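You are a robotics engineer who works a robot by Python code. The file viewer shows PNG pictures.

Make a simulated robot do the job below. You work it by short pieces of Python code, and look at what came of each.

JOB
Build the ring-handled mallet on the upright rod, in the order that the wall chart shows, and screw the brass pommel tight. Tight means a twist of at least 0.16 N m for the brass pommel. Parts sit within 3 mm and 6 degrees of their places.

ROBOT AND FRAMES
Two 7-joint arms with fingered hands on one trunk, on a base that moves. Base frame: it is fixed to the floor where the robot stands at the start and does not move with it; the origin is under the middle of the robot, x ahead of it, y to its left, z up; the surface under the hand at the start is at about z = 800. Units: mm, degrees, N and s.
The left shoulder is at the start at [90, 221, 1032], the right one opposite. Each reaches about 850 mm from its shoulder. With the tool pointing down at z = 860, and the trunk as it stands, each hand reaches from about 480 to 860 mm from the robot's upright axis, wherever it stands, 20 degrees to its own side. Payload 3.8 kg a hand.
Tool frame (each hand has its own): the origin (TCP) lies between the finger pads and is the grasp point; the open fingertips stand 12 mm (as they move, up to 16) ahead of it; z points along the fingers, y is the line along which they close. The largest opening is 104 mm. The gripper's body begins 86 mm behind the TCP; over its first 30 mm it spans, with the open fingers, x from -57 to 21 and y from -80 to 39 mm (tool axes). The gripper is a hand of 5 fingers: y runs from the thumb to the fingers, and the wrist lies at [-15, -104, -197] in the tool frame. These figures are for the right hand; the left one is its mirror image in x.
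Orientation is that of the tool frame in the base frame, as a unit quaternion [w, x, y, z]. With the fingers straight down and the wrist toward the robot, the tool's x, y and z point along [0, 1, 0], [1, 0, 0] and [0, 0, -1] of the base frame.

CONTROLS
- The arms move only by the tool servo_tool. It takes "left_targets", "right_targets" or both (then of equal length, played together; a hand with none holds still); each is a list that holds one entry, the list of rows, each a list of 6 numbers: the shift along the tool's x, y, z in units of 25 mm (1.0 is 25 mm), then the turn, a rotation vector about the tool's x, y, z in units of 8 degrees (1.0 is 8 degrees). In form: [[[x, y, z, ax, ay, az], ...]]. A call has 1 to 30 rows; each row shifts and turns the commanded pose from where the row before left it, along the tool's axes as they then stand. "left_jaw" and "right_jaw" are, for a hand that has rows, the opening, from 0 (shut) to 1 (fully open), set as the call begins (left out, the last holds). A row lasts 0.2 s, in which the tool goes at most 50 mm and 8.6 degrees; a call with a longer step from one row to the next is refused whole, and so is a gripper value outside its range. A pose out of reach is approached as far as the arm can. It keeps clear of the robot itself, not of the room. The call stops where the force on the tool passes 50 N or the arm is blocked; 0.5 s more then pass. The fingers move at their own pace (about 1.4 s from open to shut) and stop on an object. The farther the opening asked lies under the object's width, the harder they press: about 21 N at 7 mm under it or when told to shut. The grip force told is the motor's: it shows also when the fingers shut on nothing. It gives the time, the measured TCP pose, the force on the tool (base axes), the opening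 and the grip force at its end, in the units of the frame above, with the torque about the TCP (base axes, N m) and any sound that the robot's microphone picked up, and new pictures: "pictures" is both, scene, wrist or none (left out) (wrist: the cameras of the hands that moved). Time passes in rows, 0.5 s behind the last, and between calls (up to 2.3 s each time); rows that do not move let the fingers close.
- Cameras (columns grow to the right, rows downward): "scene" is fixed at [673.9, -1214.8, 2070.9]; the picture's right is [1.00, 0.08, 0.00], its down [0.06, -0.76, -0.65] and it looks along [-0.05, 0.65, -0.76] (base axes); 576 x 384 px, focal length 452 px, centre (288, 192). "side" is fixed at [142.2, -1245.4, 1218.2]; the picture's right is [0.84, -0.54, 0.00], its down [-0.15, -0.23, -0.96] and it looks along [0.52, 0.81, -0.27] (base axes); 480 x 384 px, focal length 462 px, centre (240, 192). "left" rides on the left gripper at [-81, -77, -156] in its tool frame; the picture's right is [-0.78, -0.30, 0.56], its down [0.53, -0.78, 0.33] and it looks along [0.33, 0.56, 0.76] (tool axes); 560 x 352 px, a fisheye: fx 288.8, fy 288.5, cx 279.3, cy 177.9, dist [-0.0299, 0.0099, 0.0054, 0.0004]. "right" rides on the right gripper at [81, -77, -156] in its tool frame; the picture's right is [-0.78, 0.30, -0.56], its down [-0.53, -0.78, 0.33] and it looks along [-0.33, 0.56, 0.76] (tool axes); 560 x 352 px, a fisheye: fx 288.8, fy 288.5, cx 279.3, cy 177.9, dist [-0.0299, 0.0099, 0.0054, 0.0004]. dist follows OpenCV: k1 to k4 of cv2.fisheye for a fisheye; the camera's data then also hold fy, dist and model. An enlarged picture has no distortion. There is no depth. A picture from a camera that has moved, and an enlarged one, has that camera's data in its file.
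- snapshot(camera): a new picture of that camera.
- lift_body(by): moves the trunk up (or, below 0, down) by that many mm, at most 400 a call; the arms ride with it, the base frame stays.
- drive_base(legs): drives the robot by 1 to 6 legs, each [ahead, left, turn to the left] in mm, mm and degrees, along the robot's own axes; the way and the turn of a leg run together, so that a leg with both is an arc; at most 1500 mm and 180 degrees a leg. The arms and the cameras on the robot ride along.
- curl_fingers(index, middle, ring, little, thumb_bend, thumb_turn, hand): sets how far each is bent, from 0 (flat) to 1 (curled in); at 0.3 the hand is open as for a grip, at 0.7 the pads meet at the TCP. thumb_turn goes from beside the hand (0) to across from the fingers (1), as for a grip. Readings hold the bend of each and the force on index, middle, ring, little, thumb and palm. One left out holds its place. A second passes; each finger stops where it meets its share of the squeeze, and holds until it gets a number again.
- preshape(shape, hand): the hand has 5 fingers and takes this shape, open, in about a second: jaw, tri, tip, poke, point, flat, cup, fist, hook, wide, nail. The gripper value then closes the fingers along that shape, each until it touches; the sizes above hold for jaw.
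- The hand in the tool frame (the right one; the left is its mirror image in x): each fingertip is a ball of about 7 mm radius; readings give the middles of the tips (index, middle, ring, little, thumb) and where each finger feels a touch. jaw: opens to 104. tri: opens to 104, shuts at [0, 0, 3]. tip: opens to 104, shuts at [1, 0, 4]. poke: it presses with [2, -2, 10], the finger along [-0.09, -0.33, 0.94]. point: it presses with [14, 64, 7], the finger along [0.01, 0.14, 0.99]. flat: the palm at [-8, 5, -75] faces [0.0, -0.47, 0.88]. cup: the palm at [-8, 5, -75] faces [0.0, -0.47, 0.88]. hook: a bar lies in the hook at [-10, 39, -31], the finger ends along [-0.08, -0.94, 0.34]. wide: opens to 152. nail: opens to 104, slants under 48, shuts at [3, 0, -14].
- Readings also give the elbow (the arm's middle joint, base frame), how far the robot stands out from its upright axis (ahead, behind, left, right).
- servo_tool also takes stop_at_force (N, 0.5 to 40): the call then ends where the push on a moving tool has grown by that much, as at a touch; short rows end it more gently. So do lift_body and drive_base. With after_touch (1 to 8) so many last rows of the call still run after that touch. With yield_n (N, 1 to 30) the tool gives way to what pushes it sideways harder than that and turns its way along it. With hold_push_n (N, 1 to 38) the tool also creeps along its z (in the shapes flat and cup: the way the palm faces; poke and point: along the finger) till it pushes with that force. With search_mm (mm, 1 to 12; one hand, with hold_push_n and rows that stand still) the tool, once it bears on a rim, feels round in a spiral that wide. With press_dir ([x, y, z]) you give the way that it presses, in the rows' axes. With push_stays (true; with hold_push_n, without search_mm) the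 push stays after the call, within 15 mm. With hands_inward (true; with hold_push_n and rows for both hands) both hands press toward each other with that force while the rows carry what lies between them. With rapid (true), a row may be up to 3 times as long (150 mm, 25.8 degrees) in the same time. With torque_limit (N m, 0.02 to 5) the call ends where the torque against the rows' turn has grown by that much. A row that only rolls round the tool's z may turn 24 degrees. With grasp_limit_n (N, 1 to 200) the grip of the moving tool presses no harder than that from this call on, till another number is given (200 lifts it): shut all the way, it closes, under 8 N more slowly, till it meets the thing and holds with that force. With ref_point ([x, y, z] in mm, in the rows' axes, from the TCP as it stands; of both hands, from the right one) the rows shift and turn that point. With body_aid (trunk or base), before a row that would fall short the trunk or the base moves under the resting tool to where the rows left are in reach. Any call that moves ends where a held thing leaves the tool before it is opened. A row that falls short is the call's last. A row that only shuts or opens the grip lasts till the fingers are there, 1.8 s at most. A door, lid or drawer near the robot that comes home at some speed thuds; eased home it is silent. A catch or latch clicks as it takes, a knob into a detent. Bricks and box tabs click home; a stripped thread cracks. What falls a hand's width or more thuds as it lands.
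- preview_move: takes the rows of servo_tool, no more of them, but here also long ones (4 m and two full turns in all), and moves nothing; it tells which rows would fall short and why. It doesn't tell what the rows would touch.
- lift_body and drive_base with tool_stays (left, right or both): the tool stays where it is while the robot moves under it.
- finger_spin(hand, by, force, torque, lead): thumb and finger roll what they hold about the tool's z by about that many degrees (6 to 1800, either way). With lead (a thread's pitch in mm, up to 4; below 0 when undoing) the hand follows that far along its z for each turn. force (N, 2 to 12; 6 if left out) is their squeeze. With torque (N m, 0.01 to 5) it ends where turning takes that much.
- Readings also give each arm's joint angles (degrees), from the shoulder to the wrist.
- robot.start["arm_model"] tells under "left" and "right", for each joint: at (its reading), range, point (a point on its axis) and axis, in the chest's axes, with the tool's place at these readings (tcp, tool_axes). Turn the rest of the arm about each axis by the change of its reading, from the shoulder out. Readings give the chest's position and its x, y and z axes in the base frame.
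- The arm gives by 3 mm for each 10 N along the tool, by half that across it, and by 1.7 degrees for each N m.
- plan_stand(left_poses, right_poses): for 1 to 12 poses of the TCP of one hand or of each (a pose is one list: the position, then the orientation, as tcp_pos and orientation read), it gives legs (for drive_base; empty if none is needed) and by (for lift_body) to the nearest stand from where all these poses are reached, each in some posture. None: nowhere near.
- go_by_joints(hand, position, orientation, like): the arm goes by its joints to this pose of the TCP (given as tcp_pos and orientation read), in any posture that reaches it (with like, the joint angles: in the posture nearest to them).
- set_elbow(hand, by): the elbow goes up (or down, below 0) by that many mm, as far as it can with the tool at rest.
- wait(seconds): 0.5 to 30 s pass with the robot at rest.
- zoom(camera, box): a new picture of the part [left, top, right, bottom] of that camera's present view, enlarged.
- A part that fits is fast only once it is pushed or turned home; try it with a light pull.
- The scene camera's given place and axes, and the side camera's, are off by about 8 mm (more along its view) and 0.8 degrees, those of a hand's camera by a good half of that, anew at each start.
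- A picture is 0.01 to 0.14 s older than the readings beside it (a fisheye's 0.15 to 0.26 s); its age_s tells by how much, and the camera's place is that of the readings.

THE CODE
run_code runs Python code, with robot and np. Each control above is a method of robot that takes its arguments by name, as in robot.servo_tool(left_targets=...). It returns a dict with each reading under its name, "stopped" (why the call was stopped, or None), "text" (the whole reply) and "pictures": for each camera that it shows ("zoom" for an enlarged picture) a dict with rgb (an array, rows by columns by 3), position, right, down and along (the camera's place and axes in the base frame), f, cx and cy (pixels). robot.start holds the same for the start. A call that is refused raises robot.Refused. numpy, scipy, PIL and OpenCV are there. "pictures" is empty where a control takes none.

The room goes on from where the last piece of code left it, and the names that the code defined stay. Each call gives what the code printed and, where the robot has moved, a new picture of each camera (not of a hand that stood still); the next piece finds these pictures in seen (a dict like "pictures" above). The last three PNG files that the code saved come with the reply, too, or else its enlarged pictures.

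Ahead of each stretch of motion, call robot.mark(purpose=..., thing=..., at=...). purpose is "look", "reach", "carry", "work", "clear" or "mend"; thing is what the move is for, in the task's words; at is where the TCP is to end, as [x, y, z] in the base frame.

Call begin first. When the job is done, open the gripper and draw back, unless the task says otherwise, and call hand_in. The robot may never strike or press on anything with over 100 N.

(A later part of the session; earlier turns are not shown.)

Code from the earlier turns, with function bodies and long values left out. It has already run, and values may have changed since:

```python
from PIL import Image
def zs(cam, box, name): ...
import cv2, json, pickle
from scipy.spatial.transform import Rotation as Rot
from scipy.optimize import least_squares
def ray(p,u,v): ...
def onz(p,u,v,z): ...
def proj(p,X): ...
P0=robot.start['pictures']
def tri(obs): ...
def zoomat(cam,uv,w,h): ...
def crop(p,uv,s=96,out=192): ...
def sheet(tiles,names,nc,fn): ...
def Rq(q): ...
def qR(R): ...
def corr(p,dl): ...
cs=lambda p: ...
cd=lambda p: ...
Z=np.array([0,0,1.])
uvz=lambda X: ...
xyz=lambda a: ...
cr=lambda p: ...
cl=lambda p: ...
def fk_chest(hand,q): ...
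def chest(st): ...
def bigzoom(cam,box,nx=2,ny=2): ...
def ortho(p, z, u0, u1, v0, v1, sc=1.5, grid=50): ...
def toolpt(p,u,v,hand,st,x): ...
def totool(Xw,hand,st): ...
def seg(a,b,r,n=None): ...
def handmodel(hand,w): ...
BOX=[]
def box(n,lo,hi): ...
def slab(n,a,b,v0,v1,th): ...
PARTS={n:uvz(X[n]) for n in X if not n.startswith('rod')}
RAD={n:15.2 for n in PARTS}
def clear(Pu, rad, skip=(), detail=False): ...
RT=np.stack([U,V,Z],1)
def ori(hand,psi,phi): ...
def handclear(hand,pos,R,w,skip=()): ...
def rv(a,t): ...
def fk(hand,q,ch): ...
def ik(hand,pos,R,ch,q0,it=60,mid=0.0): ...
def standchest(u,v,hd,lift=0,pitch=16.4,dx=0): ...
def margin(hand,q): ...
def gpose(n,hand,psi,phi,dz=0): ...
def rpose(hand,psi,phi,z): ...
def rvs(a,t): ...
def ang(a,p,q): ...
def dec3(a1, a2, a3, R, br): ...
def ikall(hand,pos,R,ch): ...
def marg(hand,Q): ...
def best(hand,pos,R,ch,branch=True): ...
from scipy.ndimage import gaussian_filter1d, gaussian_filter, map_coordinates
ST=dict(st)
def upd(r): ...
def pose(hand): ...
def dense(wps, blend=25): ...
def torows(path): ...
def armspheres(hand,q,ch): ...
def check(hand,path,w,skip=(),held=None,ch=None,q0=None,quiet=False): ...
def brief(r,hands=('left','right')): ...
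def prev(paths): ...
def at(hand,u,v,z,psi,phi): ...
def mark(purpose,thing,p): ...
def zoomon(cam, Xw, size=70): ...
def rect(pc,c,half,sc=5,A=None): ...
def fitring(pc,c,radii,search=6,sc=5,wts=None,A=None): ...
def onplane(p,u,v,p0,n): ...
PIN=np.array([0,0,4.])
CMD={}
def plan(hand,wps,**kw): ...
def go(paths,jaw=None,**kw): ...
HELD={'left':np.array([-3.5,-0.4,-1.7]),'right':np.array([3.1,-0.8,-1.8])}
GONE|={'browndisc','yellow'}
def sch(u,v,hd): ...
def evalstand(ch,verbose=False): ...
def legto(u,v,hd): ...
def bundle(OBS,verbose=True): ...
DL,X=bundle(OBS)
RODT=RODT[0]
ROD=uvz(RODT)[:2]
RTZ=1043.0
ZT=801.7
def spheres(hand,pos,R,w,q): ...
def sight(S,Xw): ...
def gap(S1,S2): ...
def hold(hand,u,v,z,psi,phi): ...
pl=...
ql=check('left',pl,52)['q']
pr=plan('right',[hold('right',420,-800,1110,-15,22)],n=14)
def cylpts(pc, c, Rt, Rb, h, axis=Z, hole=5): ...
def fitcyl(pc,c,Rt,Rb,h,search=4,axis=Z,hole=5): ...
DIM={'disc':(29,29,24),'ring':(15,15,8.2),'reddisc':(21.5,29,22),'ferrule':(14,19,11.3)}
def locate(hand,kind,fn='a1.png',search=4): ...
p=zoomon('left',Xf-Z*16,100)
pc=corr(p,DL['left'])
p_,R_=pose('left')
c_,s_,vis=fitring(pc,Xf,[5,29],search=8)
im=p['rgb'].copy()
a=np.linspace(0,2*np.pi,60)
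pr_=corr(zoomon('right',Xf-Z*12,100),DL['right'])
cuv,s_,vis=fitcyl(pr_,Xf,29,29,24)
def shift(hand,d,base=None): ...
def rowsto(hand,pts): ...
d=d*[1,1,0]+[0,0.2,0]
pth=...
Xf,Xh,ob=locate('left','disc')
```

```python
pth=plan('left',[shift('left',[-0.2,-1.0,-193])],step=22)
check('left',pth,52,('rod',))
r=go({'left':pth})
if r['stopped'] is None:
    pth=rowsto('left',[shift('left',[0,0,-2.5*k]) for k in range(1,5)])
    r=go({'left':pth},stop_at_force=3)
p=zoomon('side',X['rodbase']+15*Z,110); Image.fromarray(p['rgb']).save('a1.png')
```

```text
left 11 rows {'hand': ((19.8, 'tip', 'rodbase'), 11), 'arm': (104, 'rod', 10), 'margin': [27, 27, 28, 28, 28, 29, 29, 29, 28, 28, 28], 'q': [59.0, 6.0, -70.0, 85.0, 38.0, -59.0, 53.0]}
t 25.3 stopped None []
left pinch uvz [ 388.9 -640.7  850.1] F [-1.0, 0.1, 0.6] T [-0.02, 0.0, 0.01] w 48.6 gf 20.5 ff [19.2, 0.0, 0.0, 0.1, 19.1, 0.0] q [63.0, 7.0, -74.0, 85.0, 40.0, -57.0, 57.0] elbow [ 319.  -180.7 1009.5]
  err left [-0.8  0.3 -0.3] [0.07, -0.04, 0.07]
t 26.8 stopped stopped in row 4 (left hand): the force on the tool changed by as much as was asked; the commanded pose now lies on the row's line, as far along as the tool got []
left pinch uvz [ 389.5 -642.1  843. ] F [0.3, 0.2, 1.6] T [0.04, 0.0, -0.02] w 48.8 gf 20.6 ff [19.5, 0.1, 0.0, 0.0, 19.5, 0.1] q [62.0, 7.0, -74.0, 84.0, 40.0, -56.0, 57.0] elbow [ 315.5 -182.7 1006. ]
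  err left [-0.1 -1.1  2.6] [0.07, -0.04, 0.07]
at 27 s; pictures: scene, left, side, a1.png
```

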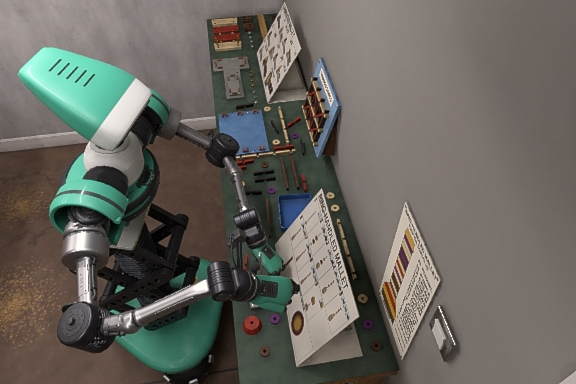

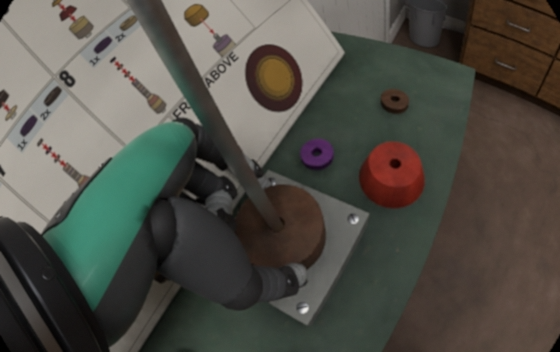

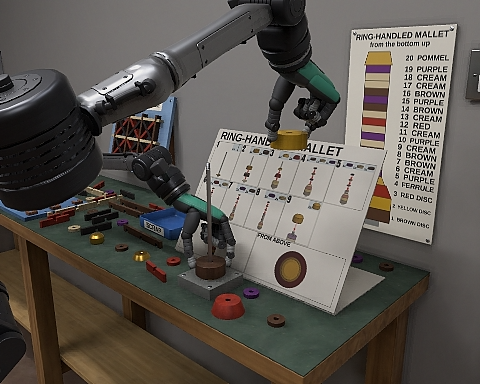

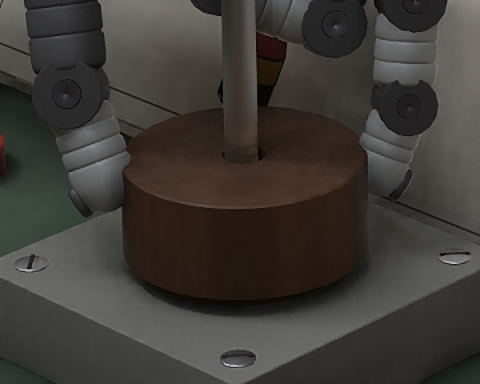

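```python
PARTS['stack']=np.array([390.8,-642.3,851.]); RAD['stack']=29
BOX[:]=[b for b in BOX if b[0] not in('rod','table')]; box('rod',(386.8,-646,820),(394.8,-638,1043)); box('table',(290,-932,750),(737,1150,ZT))
fe=PARTS['ferrule']
print([(a,int(best('left',*gpose('ferrule','left',a,22),chest(ST))[0]),handclear('left',*gpose('ferrule','left',a,22),50,('ferrule',))[0]) for a in range(-50,60,10)])
def back(hand,d,base=None): p,R=base or CMD[hand]; return p-R[:,2]*d,R
pl=plan('left',[back('left',40)+(0.5,),at('left',400,-540,900,-30,22),at('left',fe[0]+2,fe[1]-3,850,-15,22)],n=10)
pr=plan('right',[hold('right',400,-670,1098,-8,22),hold('right',*ROD,1076,-5,22)+(0.6,)],n=10)
ql=check('left',pl,72)['q']; qr=check('right',pr,52,held=(29,17))['q']
SL=spheres('left',*pl[-1],72,ql); SR=spheres('right',*pr[-1],52,qr); print(gap(SL,SR),sight(SR,RODT+[0,0,20]))
print(gap(SL,spheres('right',*hold('right',*ROD,875,-5,22),52,best('right',*hold('right',*ROD,875,-5,22),chest(ST))[1])))
prev({'left':pl,'right':pr})
```

```text
[(-50, 30, 6.9), (-40, 26, 8.2), (-30, 23, 10.8), (-20, 21, 13.8), (-10, 20, 14.4), (0, 20, 13.9), (10, 21, 13.9), (20, 23, 15.2), (30, 22, 16.8), (40, 17, 17.6), (50, 13, 18.4)]
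left 10 rows {'hand': ((5.4, 'tip', 'stack'), 1), 'arm': (105, 'rod', 1), 'margin': [29, 30, 32, 38, 39, 32, 26, 21, 18, 17], 'q': [59.0, 44.0, -79.0, 127.0, 24.0, -68.0, 92.0]}
right 10 rows {'hand': ((31.8, 'tip', 'rod'), 10), 'held': (21.3, 'rod', 8), 'arm': (216, 'rod', 10), 'margin': [18, 20, 23, 25, 28, 30, 28, 26, 24, 24], 'q': [98.0, 78.0, -77.0, 120.0, -88.0, 60.0, -139.0]}
188 [17, -12]
141
preview: every row is in reach
left fingertips at the last pose, as now bent (base frame): [[510.0, -332.0, 851.0], [474.0, -299.0, 906.0], [473.0, -282.0, 905.0], [471.0, -268.0, 906.0], [443.0, -332.0, 852.0]]
right fingertips at the last pose, as now bent (base frame): [[569.0, -521.0, 1068.0], [541.0, -558.0, 1123.0], [542.0, -576.0, 1122.0], [542.0, -589.0, 1123.0], [504.0, -531.0, 1069.0]]
at 27 s; pictures: scene, side
```

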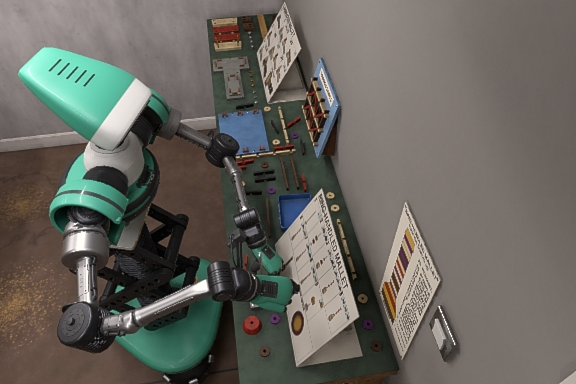

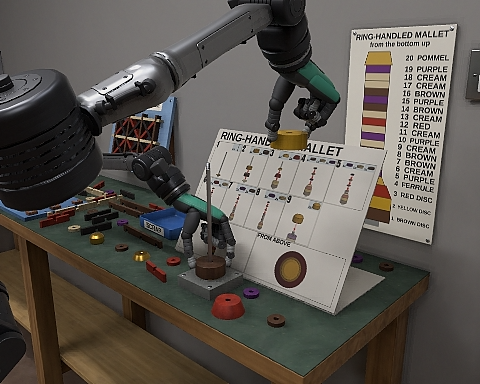

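```python
def grip(hand,w,**kw):
    r=upd(robot.servo_tool(**{hand+'_targets':[[[0]*6]],hand+'_jaw':float(np.clip(w/104,0,1))},**kw)); brief(r,(hand,)); return r
mark('clear','brown disc',pl[2][0])
grip('left',70)
pl=plan('left',[back('left',40)+(0.5,),at('left',400,-540,900,-30,22),at('left',fe[0]+2,fe[1]-3,845,-18,22)],n=10)
mark('carry','yellow disc',pr[-1][0])
r=go({'left':pl,'right':pr})
Xf,Xh,ob=locate('right','disc')
```

```text
t 28.3 stopped None []
left pinch uvz [ 390.2 -640.7  844. ] F [-0.4, 0.6, -0.1] T [-0.01, 0.0, -0.02] w 71.9 gf 0.0 ff [0.0, 0.0, 0.1, 0.0, 0.0, 0.0] q [62.0, 7.0, -74.0, 84.0, 39.0, -56.0, 57.0] elbow [ 313.5 -180.3 1006.2]
t 30.8 stopped None []
left pinch uvz [ 379.3 -437.6  845.6] F [0.1, 0.7, -0.6] T [-0.03, 0.01, -0.01] w 71.9 gf 0.2 ff [0.1, 0.1, 0.0, 0.0, 0.1, 0.0] q [48.0, 43.0, -69.0, 126.0, 23.0, -68.0, 82.0] elbow [ 277.4    7.1 1002.3]
right pinch uvz [ 389.8 -642.9 1067.7] F [-0.9, -0.2, -0.1] T [0.01, 0.03, 0.01] w 48.5 gf 20.5 ff [19.8, 0.0, 0.1, 0.1, 19.8, 0.0] q [72.0, 74.0, -48.0, 120.0, -92.0, 67.0, -138.0] elbow [  -6.8 -845.9 1147. ]
  err left [-0.2  0.9  0.6] [0.06, -0.32, -0.27]
  err right [-1.6 -0.3 -1.8] [-0.22, 0.23, 0.01]
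scores {'side': np.float64(0.63), 'scene': np.float64(0.19), 'right': np.float64(0.5)} | fixed cams - rod [-1.5 -1.8 32. ] [1.4, 1.4] | hand cam [ 0.8  2.4 32. ] | model [-1.6 -0.3 31.2] | in tool [ 6.1  1.4 -1.5]
at 31 s; pictures: scene, right, left, side, a1.png
```

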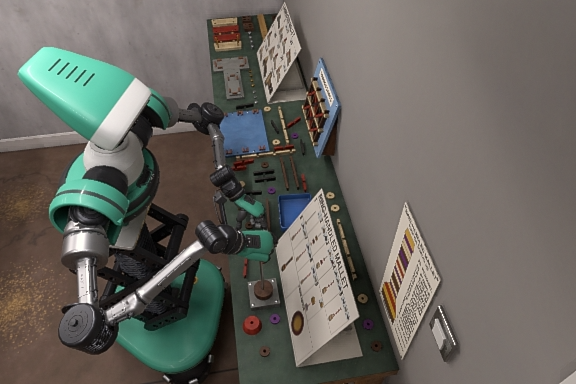

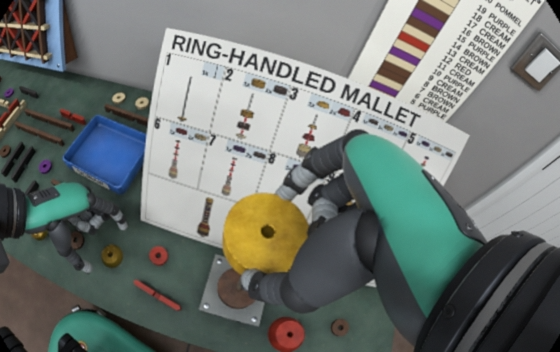

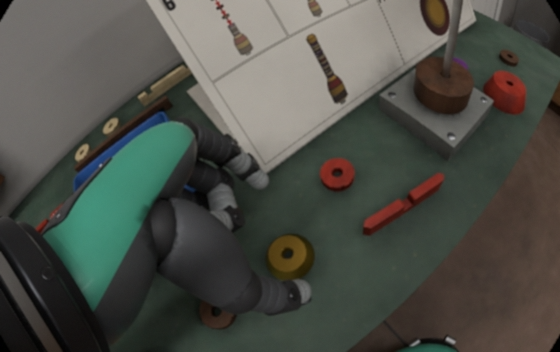

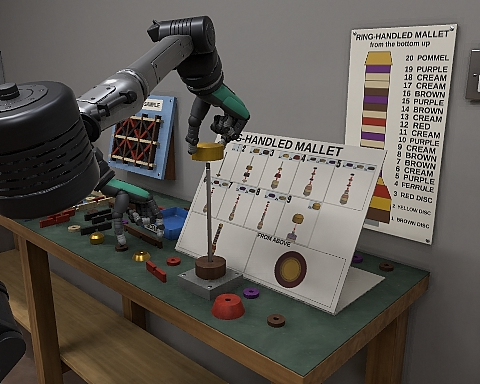

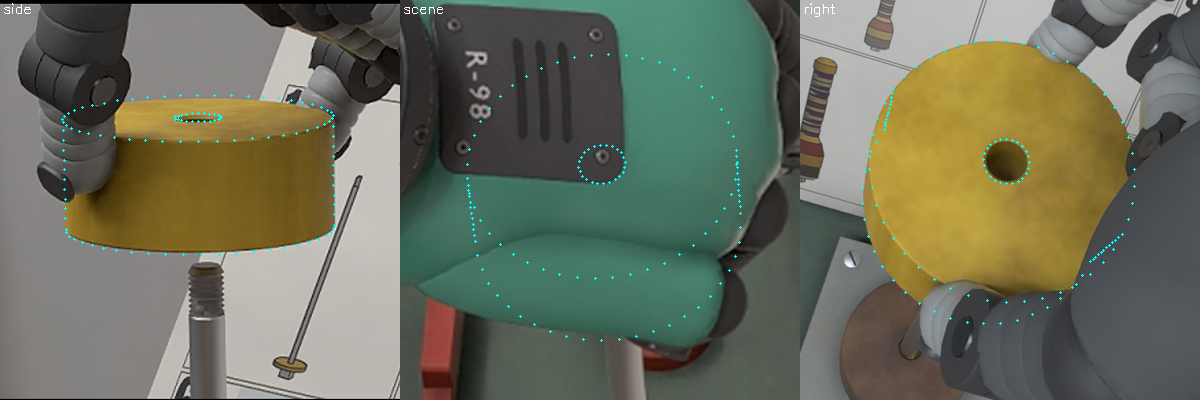

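```python
def resect(cam,verbose=True):
    p0=robot.snapshot(camera=cam)['pictures'][cam]; pc0=corr(p0,DL[cam]); L=[]
    for n in X:
        if n in GONE or n.startswith('rod') or n in('browndisc','yellow'): continue
        d=X[n]-pc0['position']; uv=proj(pc0,X[n])
        if not(12<uv[0]<548 and 12<uv[1]<340) or d@pc0['along']<0.55*np.linalg.norm(d) or -d[2]<0.4*np.linalg.norm(d): continue
        w=int(max(60,50*p0['f']/np.linalg.norm(d))); pc=corr(zoomat(cam,uv,w,w),DL[cam])
        c_,s_,_=fitring(pc,X[n],[5,{'ferrule':14,'reddisc':21.5}.get(n,14.9)],search=5)
        if s_>0.82: L.append((n,ray(pc,*proj(pc,c_))[1],uvz(c_-X[n])[:2]))
    o=pc0['position']
    def f(x):
        Rr=Rot.from_rotvec(np.radians(x[3:])).as_matrix()
        return np.concatenate([np.cross(X[n]-o-x[:3],Rr@d)/0.45 for n,d,_ in L]+[x[:3]/1.5,x[3:]/0.22])
    S=least_squares(f,np.zeros(6),loss='soft_l1',f_scale=2); x=S.x; Rr=Rot.from_rotvec(np.radians(x[3:])).as_matrix()
    if verbose: print('resect',cam,[(n,np.round(e,1).tolist()) for n,_,e in L],'shift',uvz(x[:3]),np.round(x[3:],2).tolist(),'rms',np.round(np.sqrt((f(x)[:-6]**2).mean())*.45,2) if L else None)
    def fix(p):
        q=corr(p,DL[cam]); q['position']=q['position']+x[:3]
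        for k in('right','down','along'): q[k]=Rr@q[k]
        return q
    return fix
def locate(hand,kind,fn='a1.png',search=4):
    p_,R_=pose(hand); c=p_+R_@HELD[hand]; Rt,Rb,h=DIM[kind]; obs={};tiles=[];out={}; fix=resect(hand)
    for cam in('side','scene',hand):
        p=zoomon(cam,c-Z*h*0.7,2*Rb+36)
        if cam==hand:
            pc=fix(p); c_,s_,vis=fitring(pc,c,[5,Rt-0.1],search=search+2); cuv=proj(pc,c_); vis=cv2.resize(vis,(400,400))
        else:
            pc=corr(p,DL[cam]); cuv,s_,vis=fitcyl(pc,c,Rt,Rb,h,search)
        obs[cam]=(pc,*cuv); tiles.append(vis); out[cam]=float(round(s_,2))
    res={}
    for k,cams in dict(fixed=('side','scene'),hand=('side',hand),all=('side','scene',hand)).items():
        Xk,e=tri([obs[a] for a in cams]); res[k]=uvz(Xk-RODT); print('  ',k,res[k],e)
    res['cmd']=uvz(CMD[hand][0]+CMD[hand][1]@HELD[hand]-RODT)
    print('scores',out,'| reading',uvz(c-RODT),'| commanded',res['cmd'])
    sheet(tiles,list(out),3,fn); res['scores']=out; return res
res=locate('right','disc')
```

```text
resect right [('B1', [0.2, -0.2]), ('C3', [-4.0, 1.7]), ('C4', [-3.6, 1.5]), ('P3', [-4.2, -0.2]), ('R1', [-2.0, -0.1]), ('reddisc', [-0.3, -0.2])] shift [0.7 0.1 0.2] [0.06, -0.03, -0.39] rms 0.06
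   fixed [-1.5 -1.9 32. ] [1.4, 1.4]
   hand [ 1.4  2.6 31.9] [0.3, 0.3]
   all [ 0.4  0.8 30.9] [1.4, 3.0, 2.2]
scores {'side': 0.63, 'scene': 0.19, 'right': 0.83} | reading [-1.6 -0.3 31.2] | commanded [ 0.  0. 33.]
at 31 s; pictures: a1.png
```

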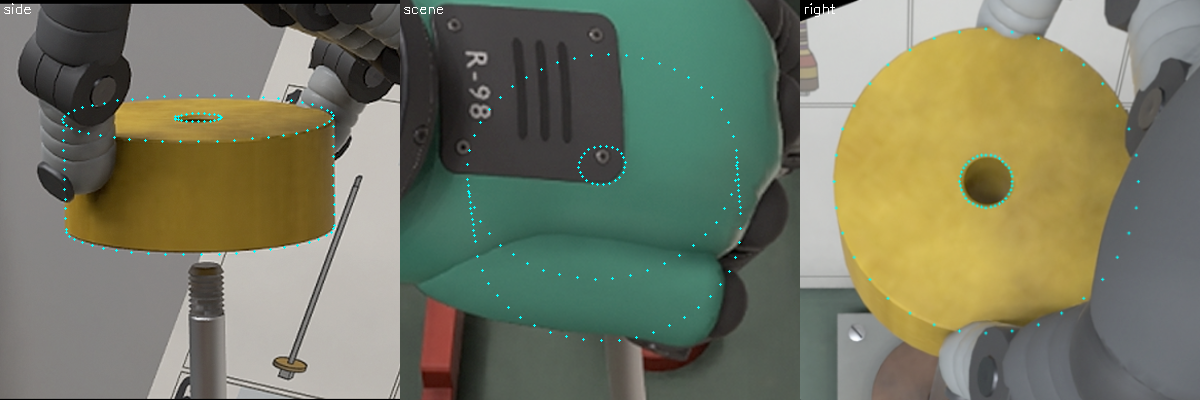

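```python
def enter(hand,d,depth,force=5):
    d=np.array([d[0],d[1],0.]); zs_=[-2]+list(-np.linspace(6,depth,max(2,int(np.ceil((depth-6)/5))+1)))
    pth=rowsto(hand,[shift(hand,d+[0,0,z]) for z in zs_]); return go({hand:pth},stop_at_force=force)
mark('carry','yellow disc',CMD['right'][0]-[0,0,200])
r=enter('right',(-1.2,-2.7),24)
res=locate('right','disc')
```

```text
t 32.8 stopped stopped in row 6 (right hand): the force on the tool changed by as much as was asked; the commanded pose now lies on the row's line, as far along as the tool got []
right pinch uvz [ 391.6 -645.8 1049.1] F [0.0, -0.3, 1.2] T [0.01, 0.03, -0.01] w 48.5 gf 20.6 ff [19.7, 0.1, 0.0, 0.0, 20.2, 0.0] q [69.0, 76.0, -49.0, 120.0, -94.0, 64.0, -139.0] elbow [ -14.9 -844.9 1142.4]
  err right [ 1.3 -0.5  3.6] [-0.22, 0.23, 0.01]
resect right [('B1', [-0.9, -2.5]), ('B3', [-2.2, -2.2]), ('C3', [-2.8, -1.7]), ('C4', [-2.6, -1.6]), ('P3', [-2.8, -2.8]), ('R1', [-1.7, -2.0]), ('reddisc', [-1.1, -2.1])] shift [ 1.3  0.9 -0.4] [0.16, 0.02, -0.13] rms 0.07
   fixed [-2.  -5.7 13.4] [1.9, 1.9]
   hand [ 1.3  0.2 13. ] [0.0, 0.0]
   all [ 0.3 -2.1 11.7] [1.9, 3.7, 2.6]
scores {'side': 0.62, 'scene': 0.19, 'right': 0.84} | reading [ 0.1 -3.2 12.6] | commanded [ 0.1 -3.2 12.6]
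at 33 s; pictures: scene, right, side, a1.png
```

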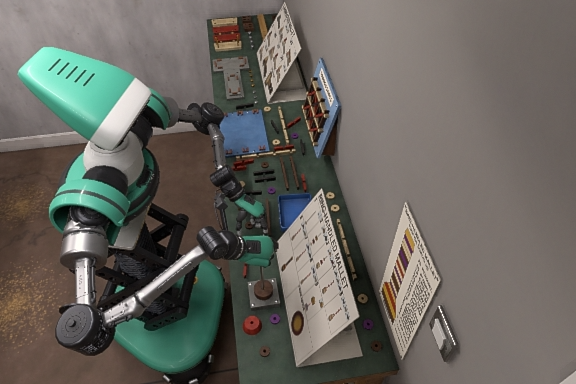

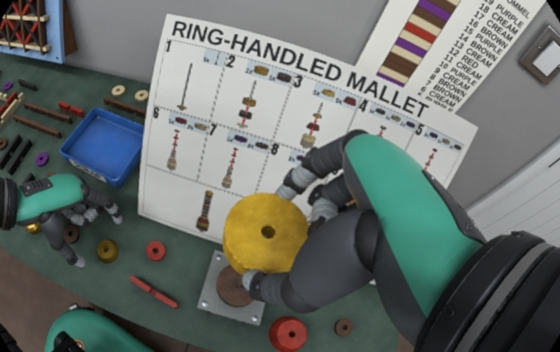

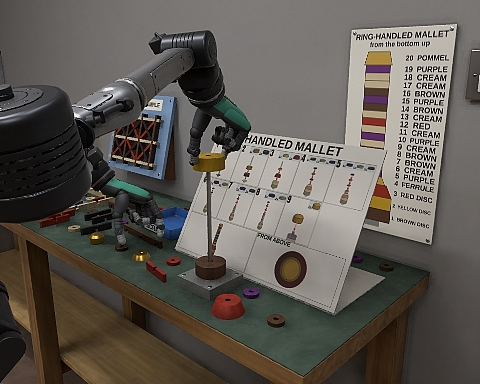

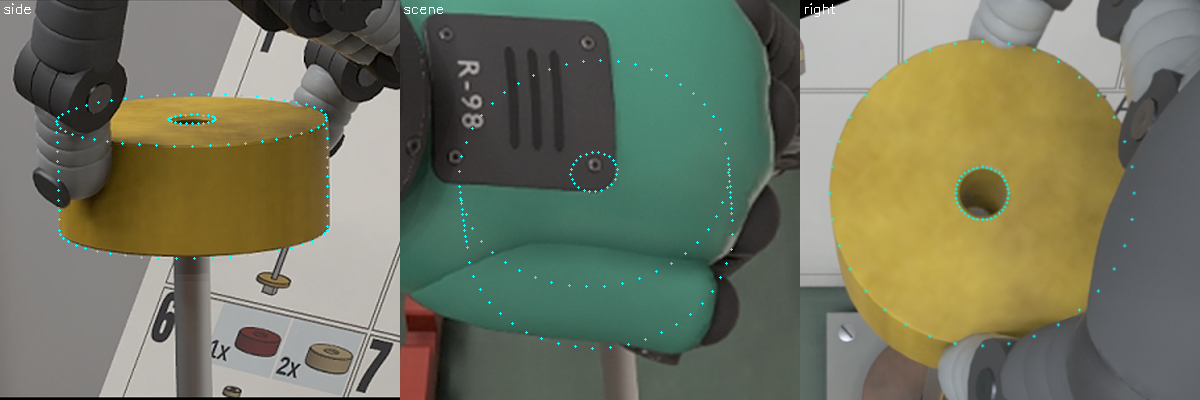

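```python
def go(paths,jaw=None,**kw):
    a={}
    for h,pth in paths.items(): a[h+'_targets']=[torows(pth)]
    for h,w in (jaw or {}).items(): a[h+'_jaw']=float(np.clip(w/104,0,1))
    r=upd(robot.servo_tool(**a,**kw)); brief(r,tuple(paths))
    for h,pth in paths.items():
        p,R=pose(h); e=p-pth[-1][0]; print('  err',h,np.round(uvz(e),1),np.round(np.degrees(Rot.from_matrix(R@pth[-1][1].T).as_rotvec())@RT,2).tolist())
        if r['stopped'] is None and np.linalg.norm(e)<6: CMD[h]=pth[-1]
        else:
            b=(1e9,)
            for (p0,Ra),(p1,Rb) in zip(pth[:-1],pth[1:]):
                t=np.clip((p-p0)@(p1-p0)/max(1e-9,(p1-p0)@(p1-p0)),0,1); c=p0+t*(p1-p0); dd=np.linalg.norm(c-p)
                if dd<b[0]: b=(dd,c,Ra@Rot.from_rotvec(t*Rot.from_matrix(Ra.T@Rb).as_rotvec()).as_matrix())
            CMD[h]=b[1:] if b[0]<4 and np.degrees(Rot.from_matrix(b[2].T@R).magnitude())<1.5 else (p,R)
    return r
p_,R_=hold('right',ROD[0]-1.2,ROD[1]-2.7,RTZ+13.5,-5,22); CMD['right']=(p_,R_)
pth=rowsto('right',[shift('right',[-1.1,-0.2,z]) for z in (-0.5,-4,-9,-14,-19)])
r=go({'right':pth},stop_at_force=6)
if r['stopped'] is None:
    pth=plan('right',[shift('right',[0,-0.6,-(RTZ+13-19-875)+4])],step=22); check('right',pth,52,('rod',))
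    r=go({'right':pth})
res=locate('right','disc')
```

```text
t 34.3 stopped None []
right pinch uvz [ 388.4 -644.8 1029.8] F [0.2, -0.8, -0.9] T [-0.01, 0.0, -0.03] w 48.5 gf 20.6 ff [20.0, 0.0, 0.1, 0.0, 19.9, 0.0] q [67.0, 77.0, -50.0, 121.0, -95.0, 61.0, -139.0] elbow [ -20.8 -846.  1140.5]
  err right [-0.7  0.7 -1.2] [-0.22, 0.23, 0.01]
right 9 rows {'hand': ((15.9, 'tip', 'stack'), 9), 'arm': (106, 'rod', 9), 'margin': [22, 22, 22, 22, 23, 24, 25, 26, 26], 'q': [40.0, 74.0, -48.0, 117.0, -112.0, 42.0, -141.0]}
t 36.8 stopped None []
right pinch uvz [ 388.4 -647.8  872.4] F [0.5, -0.2, -0.2] T [-0.05, -0.01, 0.0] w 48.5 gf 21.1 ff [20.1, 0.1, 0.0, 0.0, 19.5, 0.0] q [50.0, 76.0, -60.0, 118.0, -111.0, 40.0, -139.0] elbow [ -26.9 -841.8 1109.9]
  err right [-0.7 -1.7 -0.6] [-0.31, 0.17, -0.01]
resect right [('B3', [-0.9, -2.9]), ('C3', [-2.6, -2.3]), ('R1', [-1.0, -1.6]), ('reddisc', [-0.5, 0.0])] shift [0.6 0.6 1.6] [0.03, 0.08, -0.05] rms 0.09
   fixed [  -8.3  -10.7 -159. ] [1.3, 1.3]
   hand [  -0.1   -0.5 -163.7] [0.2, 0.2]
   all [  -3.8   -4.1 -163.3] [1.5, 6.0, 5.0]
scores {'side': 0.58, 'scene': 0.17, 'right': 0.71} | reading [  -3.    -5.2 -164.1] | commanded [  -2.3   -3.5 -163.5]
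at 37 s; pictures: scene, right, side, a1.png
```

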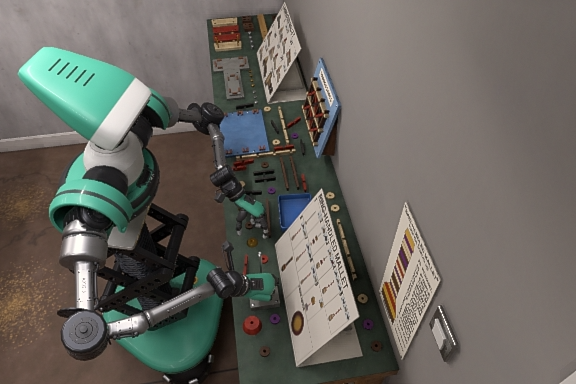

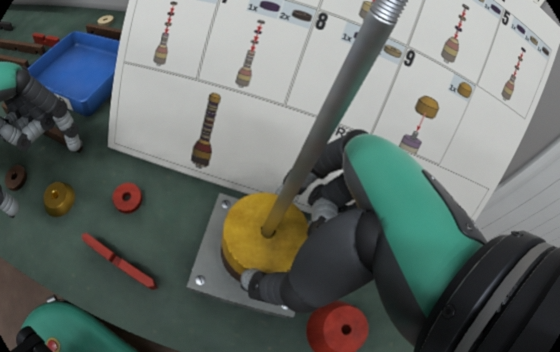

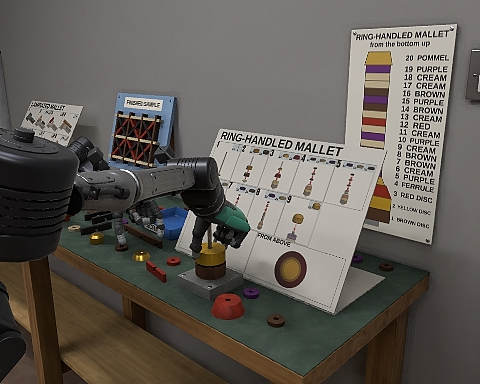

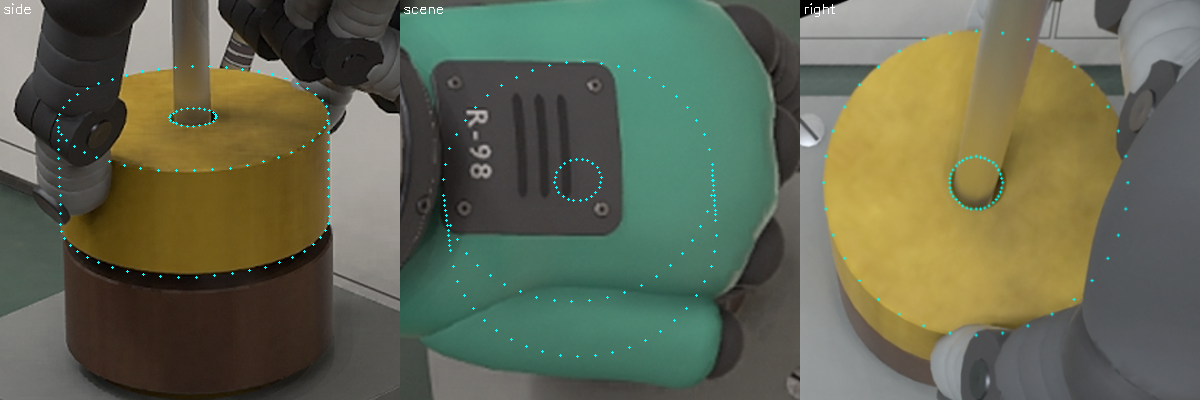

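```python
r=go({'right':rowsto('right',[shift('right',[0,0,-2.2]),shift('right',[0,0,-3.8])])})
PARTS['stack'][2]=875
rd=PARTS['reddisc']
print([(a,int(best('right',*gpose('reddisc','right',a,22),chest(ST))[0]),handclear('right',*gpose('reddisc','right',a,22),66,('reddisc',))) for a in range(-60,40,10)])
mark('clear','yellow disc',back('right',40)[0])
grip('right',68)
pr=plan('right',[back('right',42)+(0.5,),at('right',352,-722,895,-22,22),at('right',rd[0],rd[1],858,-35,22)],n=8)
res=check('right',pr,70)
```

```text
t 37.6 stopped None []
right pinch uvz [ 389.1 -648.3  869.3] F [-0.1, 0.0, 0.2] T [0.02, -0.03, 0.03] w 48.5 gf 20.4 ff [19.8, 0.0, 0.0, 0.0, 19.9, 0.0] q [50.0, 75.0, -60.0, 117.0, -111.0, 40.0, -139.0] elbow [ -25.4 -841.9 1110.2]
  err right [-0.  -2.2  0.1] [-0.22, 0.23, 0.01]
[(-60, 4, (16.6, 'tip', 'rodbase')), (-50, 6, (23.6, 'tip', 'rodbase')), (-40, 15, (26.1, 'idx', 'table')), (-30, 23, (22.9, 'tip', 'P1')), (-20, 27, (17.1, 'tip', 'P1')), (-10, 19, (12.6, 'tip', 'P1')), (0, 17, (10.1, 'tip', 'P1')), (10, 19, (9.9, 'tip', 'P1')), (20, 31, (12.0, 'tip', 'P1')), (30, 38, (16.1, 'tip', 'P1'))]
t 39.2 stopped None []
right pinch uvz [ 389.2 -648.4  869.4] F [-0.1, 0.0, 0.0] T [0.0, -0.01, 0.0] w 71.3 gf 0.1 ff [0.0, 0.0, 0.0, 0.1, 0.1, 0.0] q [50.0, 75.0, -60.0, 117.0, -111.0, 40.0, -139.0] elbow [ -25.4 -841.9 1110.2]
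right 8 rows {'hand': ((4.5, 'tip', 'stack'), 1), 'arm': (109, 'rod', 1), 'margin': [26, 26, 25, 22, 20, 18, 18, 18], 'q': [-11.0, 96.0, -10.0, 126.0, -143.0, 34.0, -84.0]}
at 39 s; pictures: scene, right, side
```

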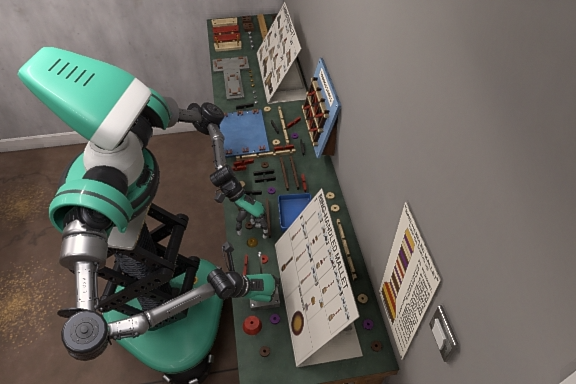

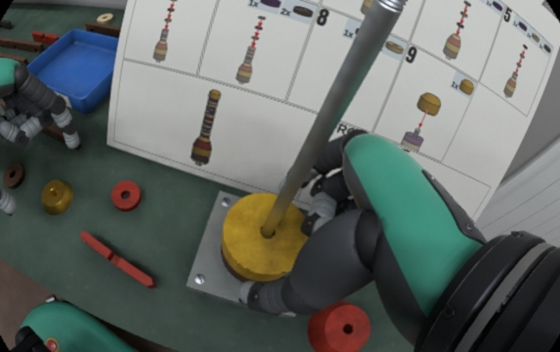

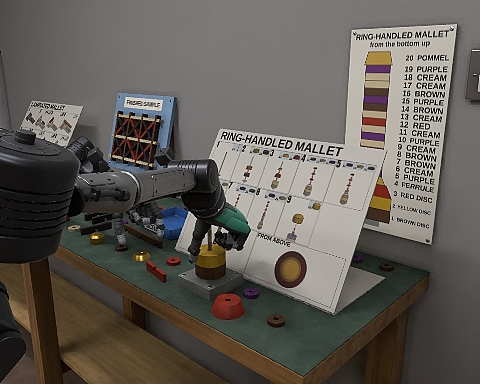

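```python
MOUNT={}
for h in('left','right'):
    pc=corr(P0[h],DL[h]); R_=Rq(robot.start[h+'_orientation']); t_=np.array(robot.start[h+'_tcp_pos'])
    MOUNT[h]=dict(position=R_.T@(pc['position']-t_),**{k:R_.T@pc[k] for k in('right','down','along')}); print(h,MOUNT[h]['position'])
def oncmd(h,p,base=None):
    t_,R_=base or CMD[h]; q=dict(p); q['position']=t_+R_@MOUNT[h]['position']
    for k in('right','down','along'): q[k]=R_@MOUNT[h][k]
    return q
TOPR={'ferrule':14,'reddisc':21.5}
def aim(h,n):
    p=zoomon(h,X[n],2*RAD[n]+35); c_,s_,vis=fitring(oncmd(h,p),X[n],[5,TOPR.get(n,14.9)],search=7)
    print('aim',h,n,uvz(c_),'map diff',uvz(c_-X[n]),'score',round(s_,2)); return uvz(c_),vis
pr=plan('right',[back('right',42)+(0.5,),at('right',356,-722,895,-14,22),at('right',rd[0],rd[1],855,-18,22)],n=7)
res=check('right',pr,70); prev({'right':pr})
mark('reach','red disc',pr[-1][0])
r=go({'right':pr})
cR,v1=aim('right','reddisc'); cL,v2=aim('left','ferrule'); sheet([v1,v2],['red','ferrule'],2,'a1.png')
```

```text
left [ -81.7  -76.9 -149.8]
right [  79.8  -75.9 -159.4]
right 7 rows {'hand': ((4.5, 'tip', 'stack'), 1), 'arm': (109, 'rod', 1), 'margin': [26, 26, 25, 24, 24, 24, 25], 'q': [-17.0, 75.0, 7.0, 119.0, -114.0, 40.0, -140.0]}
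preview: every row is in reach
right fingertips at the last pose, as now bent (base frame): [[555.0, -632.0, 854.0], [508.0, -657.0, 899.0], [505.0, -675.0, 902.0], [502.0, -688.0, 903.0], [472.0, -627.0, 855.0]]
t 41.0 stopped None []
right pinch uvz [ 343.2 -735.7  853.2] F [0.4, -0.1, -0.4] T [0.0, 0.0, -0.02] w 71.3 gf 0.0 ff [0.1, 0.0, 0.0, 0.0, 0.1, 0.1] q [44.0, 91.0, -62.0, 119.0, -113.0, 27.0, -130.0] elbow [ -79.3 -844.7 1162.3]
  err right [-1.  -0.6 -1.8] [-0.05, 0.04, -0.16]
aim right reddisc [ 339.2 -736.1  823.8] map diff [-5. -1.  0.] score 0.79
aim left ferrule [ 374.6 -436.7  813.1] map diff [-2.8 -1.3  0. ] score 0.75
at 41 s; pictures: scene, right, side, a1.png
```

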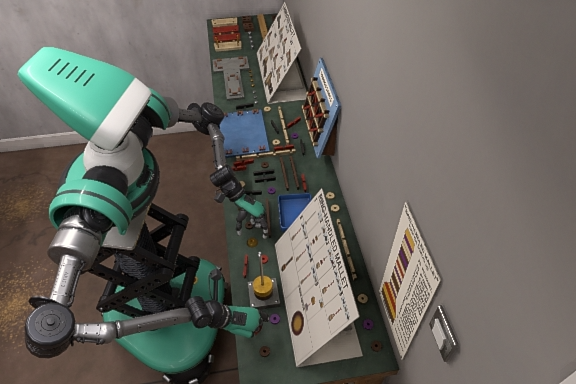

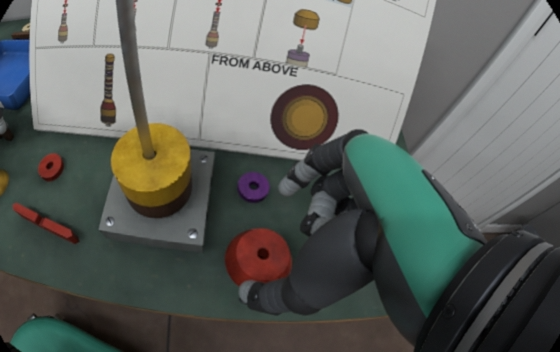

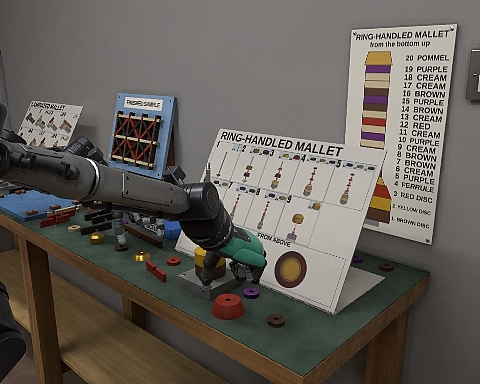

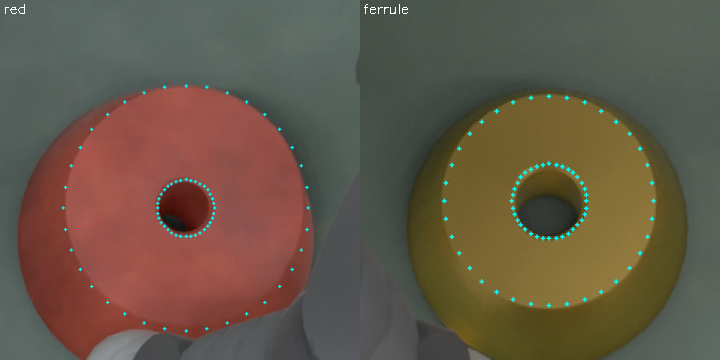

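```python
tiles=[];names=[];FT2={}
for h in('right','left'):
    fix=resect(h); p=robot.snapshot(camera=h)['pictures'][h]
    print(h,'resected cam - commanded cam',uvz(fix(p)['position']-oncmd(h,p)['position']),'reading - commanded',uvz(pose(h)[0]-CMD[h][0]),
      'rot',np.round(np.degrees(Rot.from_matrix(np.stack([fix(p)[k] for k in('right','down','along')],1)@np.stack([oncmd(h,p)[k] for k in('right','down','along')],0)).as_rotvec())@RT,2).tolist())
    tips=CMD[h][0]+np.array(ST[h+'_fingertips'])@CMD[h][1].T; print(ST[h+'_fingertips'])
    for i in(0,4):
        for cam in(h,'side','scene'):
            p=zoomon(cam,tips[i],30); pc=oncmd(h,p) if cam==h else corr(p,DL[cam]); depth=(tips[i]-pc['position'])@pc['along']; s_=30*p['f']/depth; c_=proj(pc,tips[i])
            t=crop(p,c_,s=s_,out=300); t=(255*(t/255.)**0.7).astype(np.uint8); cv2.circle(t,(150,150),70,(255,0,0),1); tiles.append(t); names.append(f'{h} {cam} {i}'); FT2[h,cam,i]=(pc,c_,s_,tips[i])
sheet(tiles,names,3,'a1.png')
```

```text
resect right [] shift [0. 0. 0.] [0.0, 0.0, 0.0] rms None
right resected cam - commanded cam [ 0.9  1.  -0.9] reading - commanded [-1.  -0.6 -1.8] rot [-0.18, 0.02, -0.21]
[[-0.9, 40.9, 4.1], [-9.0, -4.2, -46.9], [-25.2, -7.6, -54.9], [-35.9, -9.6, -62.2], [-0.4, -41.4, 3.4]]
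resect left [('C3', [-1.2, -0.6]), ('R1', [-1.3, 0.3])] shift [ 0.8 -0.1  0.3] [-0.04, -0.04, 0.08] rms 0.06
left resected cam - commanded cam [ 1.3  1.3 -0.4] reading - commanded [-0.1  0.8  0.9] rot [-0.0, -0.39, -0.21]
[[-0.1, 42.6, 3.6], [8.6, -4.1, -46.9], [25.0, -7.5, -56.5], [35.5, -9.4, -61.9], [-0.1, -43.4, 3.3]]
at 41 s; pictures: a1.png
```

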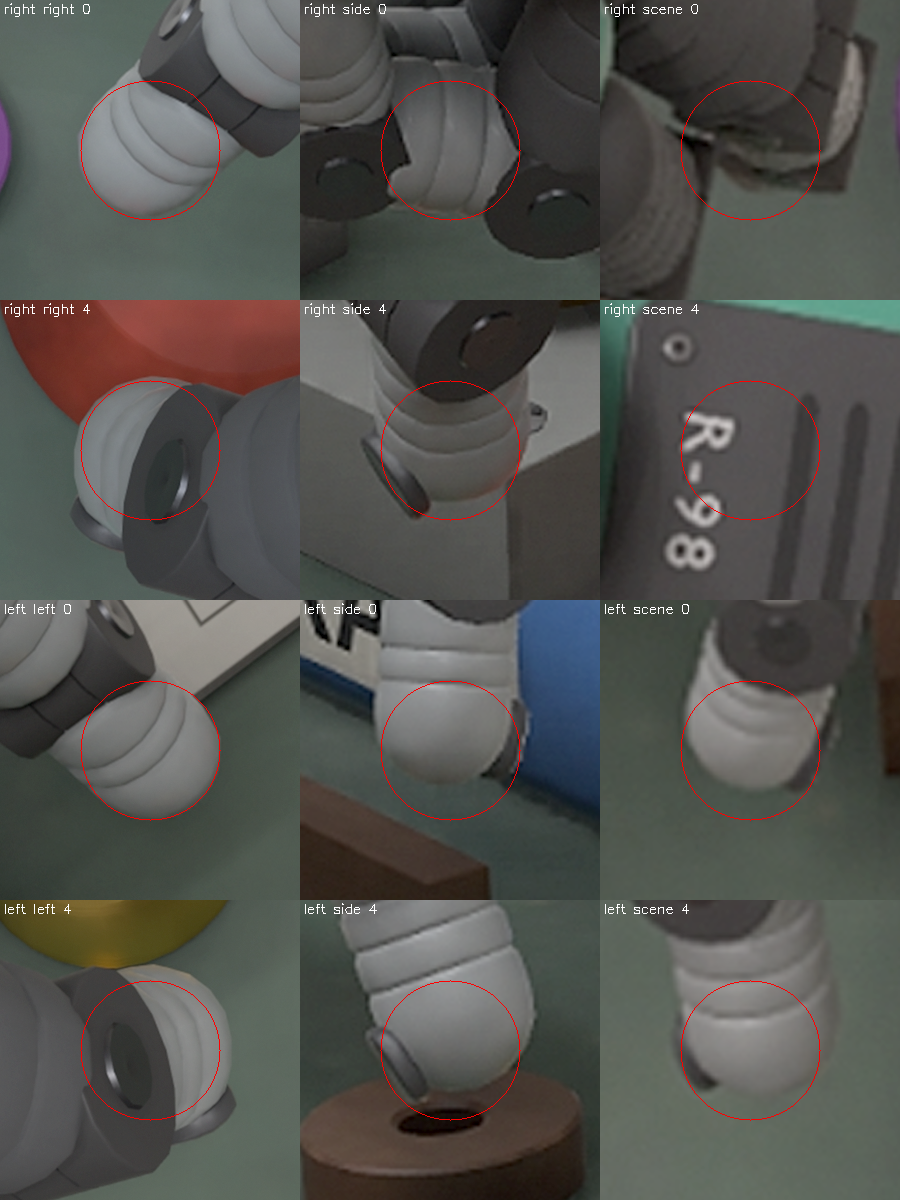

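```python
tiles=[];names=[]
for h,L in [('right',['P1','R1','reddisc']),('left',['R1','ferrule','P1'])]:
    for n in L:
        p=oncmd(h,zoomon(h,X[n],2*RAD[n]+35)); b=[]
        for dz in(-6,-4,-2,0,2,4):
            c_,s_,vis=fitring(p,X[n]+dz*Z,[4.9,TOPR.get(n,14.9)],search=9); b.append((round(s_,2),dz,np.round(uvz(c_-X[n])[:2],1).tolist()))
            if dz==0: tiles.append(vis); names.append(h+n)
        print(h,n,b)
sheet(tiles,names,3,'a1.png')
```

```text
right P1 [(np.float64(0.98), -6, [-2.8, -2.2]), (np.float64(0.98), -4, [-3.9, -1.9]), (np.float64(0.95), -2, [-5.1, -1.7]), (np.float64(0.9), 0, [-6.2, -1.4]), (np.float64(0.81), 2, [-7.4, -1.2]), (np.float64(0.75), 4, [-8.2, -1.3])]
right R1 [(np.float64(0.97), -6, [-0.9, -1.2]), (np.float64(0.96), -4, [-2.0, -2.9]), (np.float64(0.95), -2, [-3.2, -4.5]), (np.float64(0.91), 0, [-4.2, -6.1]), (np.float64(0.86), 2, [-5.3, -7.6]), (np.float64(0.76), 4, [-6.4, -9.0])]
right reddisc [(np.float64(0.92), -6, [-2.9, -1.8]), (np.float64(0.9), -4, [-3.5, -1.4]), (np.float64(0.85), -2, [-4.0, -1.3]), (np.float64(0.81), 0, [-5.0, -1.1]), (np.float64(0.78), 2, [-5.7, -0.7]), (np.float64(0.75), 4, [-6.2, 0.0])]
left R1 [(np.float64(0.96), -6, [0.4, -3.1]), (np.float64(0.98), -4, [-0.7, -2.3]), (np.float64(0.98), -2, [-1.7, -1.4]), (np.float64(0.97), 0, [-2.7, -0.7]), (np.float64(0.95), 2, [-3.7, 0.1]), (np.float64(0.91), 4, [-4.6, 0.8])]
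left ferrule [(np.float64(0.67), -6, [-1.3, -1.8]), (np.float64(0.7), -4, [-2.0, -1.6]), (np.float64(0.73), -2, [-2.6, -1.4]), (np.float64(0.79), 0, [-3.1, -1.2]), (np.float64(0.84), 2, [-3.9, -1.2]), (np.float64(0.87), 4, [-4.6, -1.2])]
left P1 [(np.float64(0.24), -6, [-7.8, 6.7]), (np.float64(0.23), -4, [-8.8, 9.0]), (np.float64(0.19), -2, [9.0, -8.2]), (np.float64(0.2), 0, [7.0, -6.7]), (np.float64(0.2), 2, [6.8, -9.0]), (np.float64(0.23), 4, [5.0, -8.7])]
at 41 s; pictures: a1.png
```

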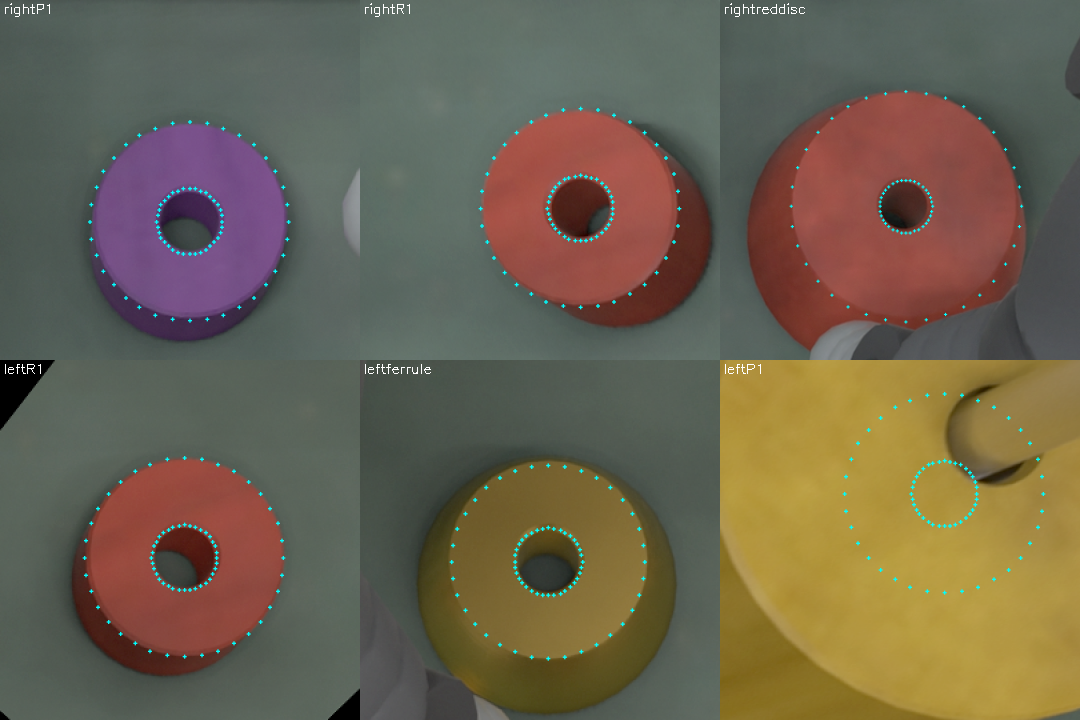

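```python
TOPR['ferrule']=14.5
pr=plan('right',[at('right',rd[0]-3.2,rd[1]-1.6,ZT+12-4,-18,22)],n=4)
mark('reach','red disc',pr[-1][0])
r=go({'right':pr})
grip('right',30)
print(ST['right_fingertips'])
def inhand(h,kind,ztop,search=8,base=None):
    # top centre of the held part in the tool frame, given its top's height over the pinch point
    t_,R_=base or CMD[h]; c=t_+R_@PIN+ztop*Z; p=zoomon(h,c,2*DIM[kind][1]+35)
    c_,s_,vis=fitring(oncmd(h,p,base),c,[4.9,DIM[kind][0]-0.1],search=search); Hh=R_.T@(c_-t_)
    print('in hand',h,Hh,'off pinch',uvz(c_-c),'score',round(s_,2)); return Hh,vis
Hh,v1=inhand('right','reddisc',10)
GONE.add('reddisc')
mark('carry','red disc',RODT+[0,0,30])
r=go({'right':rowsto('right',[shift('right',[0,0,z]) for z in (3,9,18)])})
Hh,v2=inhand('right','reddisc',10); sheet([v1,v2],['gripped','lifted'],2,'a1.png')
p=zoomon('side',X['reddisc']+5*Z,110); Image.fromarray(p['rgb']).save('a2.png')
```

```text
t 42.3 stopped None []
right pinch uvz [ 339.6 -738.2  809.5] F [0.4, -0.2, -1.1] T [0.01, -0.02, 0.01] w 71.3 gf 0.0 ff [0.0, 0.0, 0.0, 0.1, 0.0, 0.0] q [41.0, 88.0, -64.0, 115.0, -120.0, 22.0, -127.0] elbow [ -72.3 -846.3 1141.8]
  err right [-1.4 -1.5 -0.2] [-0.11, 0.14, -0.14]
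t 43.7 stopped None []
right pinch uvz [ 340.6 -738.3  810.6] F [0.4, -0.7, 1.7] T [-0.01, -0.01, -0.01] w 41.9 gf 21.2 ff [18.6, 0.0, 0.0, 0.0, 18.5, 0.0] q [41.0, 88.0, -64.0, 115.0, -120.0, 22.0, -127.0] elbow [ -72.3 -846.3 1141.8]
[[-1.1, 28.0, 4.2], [-8.9, -4.3, -53.1], [-25.5, -7.2, -59.9], [-35.7, -7.3, -66.3], [-0.3, -31.4, 3.7]]
in hand right [ 6.1 -0.9 -4.3] off pinch [-0.1  2.7  0. ] score 0.88
t 44.8 stopped None []
right pinch uvz [ 340.2 -741.   827.6] F [1.8, -3.7, 2.6] T [-0.03, 0.03, -0.05] w 21.4 gf 4.7 ff [3.9, 0.0, 0.1, 0.0, 0.7, 0.1] q [42.0, 90.0, -63.0, 117.0, -117.0, 24.0, -128.0] elbow [ -79.1 -843.1 1153.8]
  err right [-0.8 -4.3 -0.1] [-0.41, -0.0, -0.27]
in hand right [ 5.5 -6.7 -4.6] off pinch [-5.8  3.8  0. ] score 0.45
at 45 s; pictures: scene, right, side, a1.png, a2.png
```

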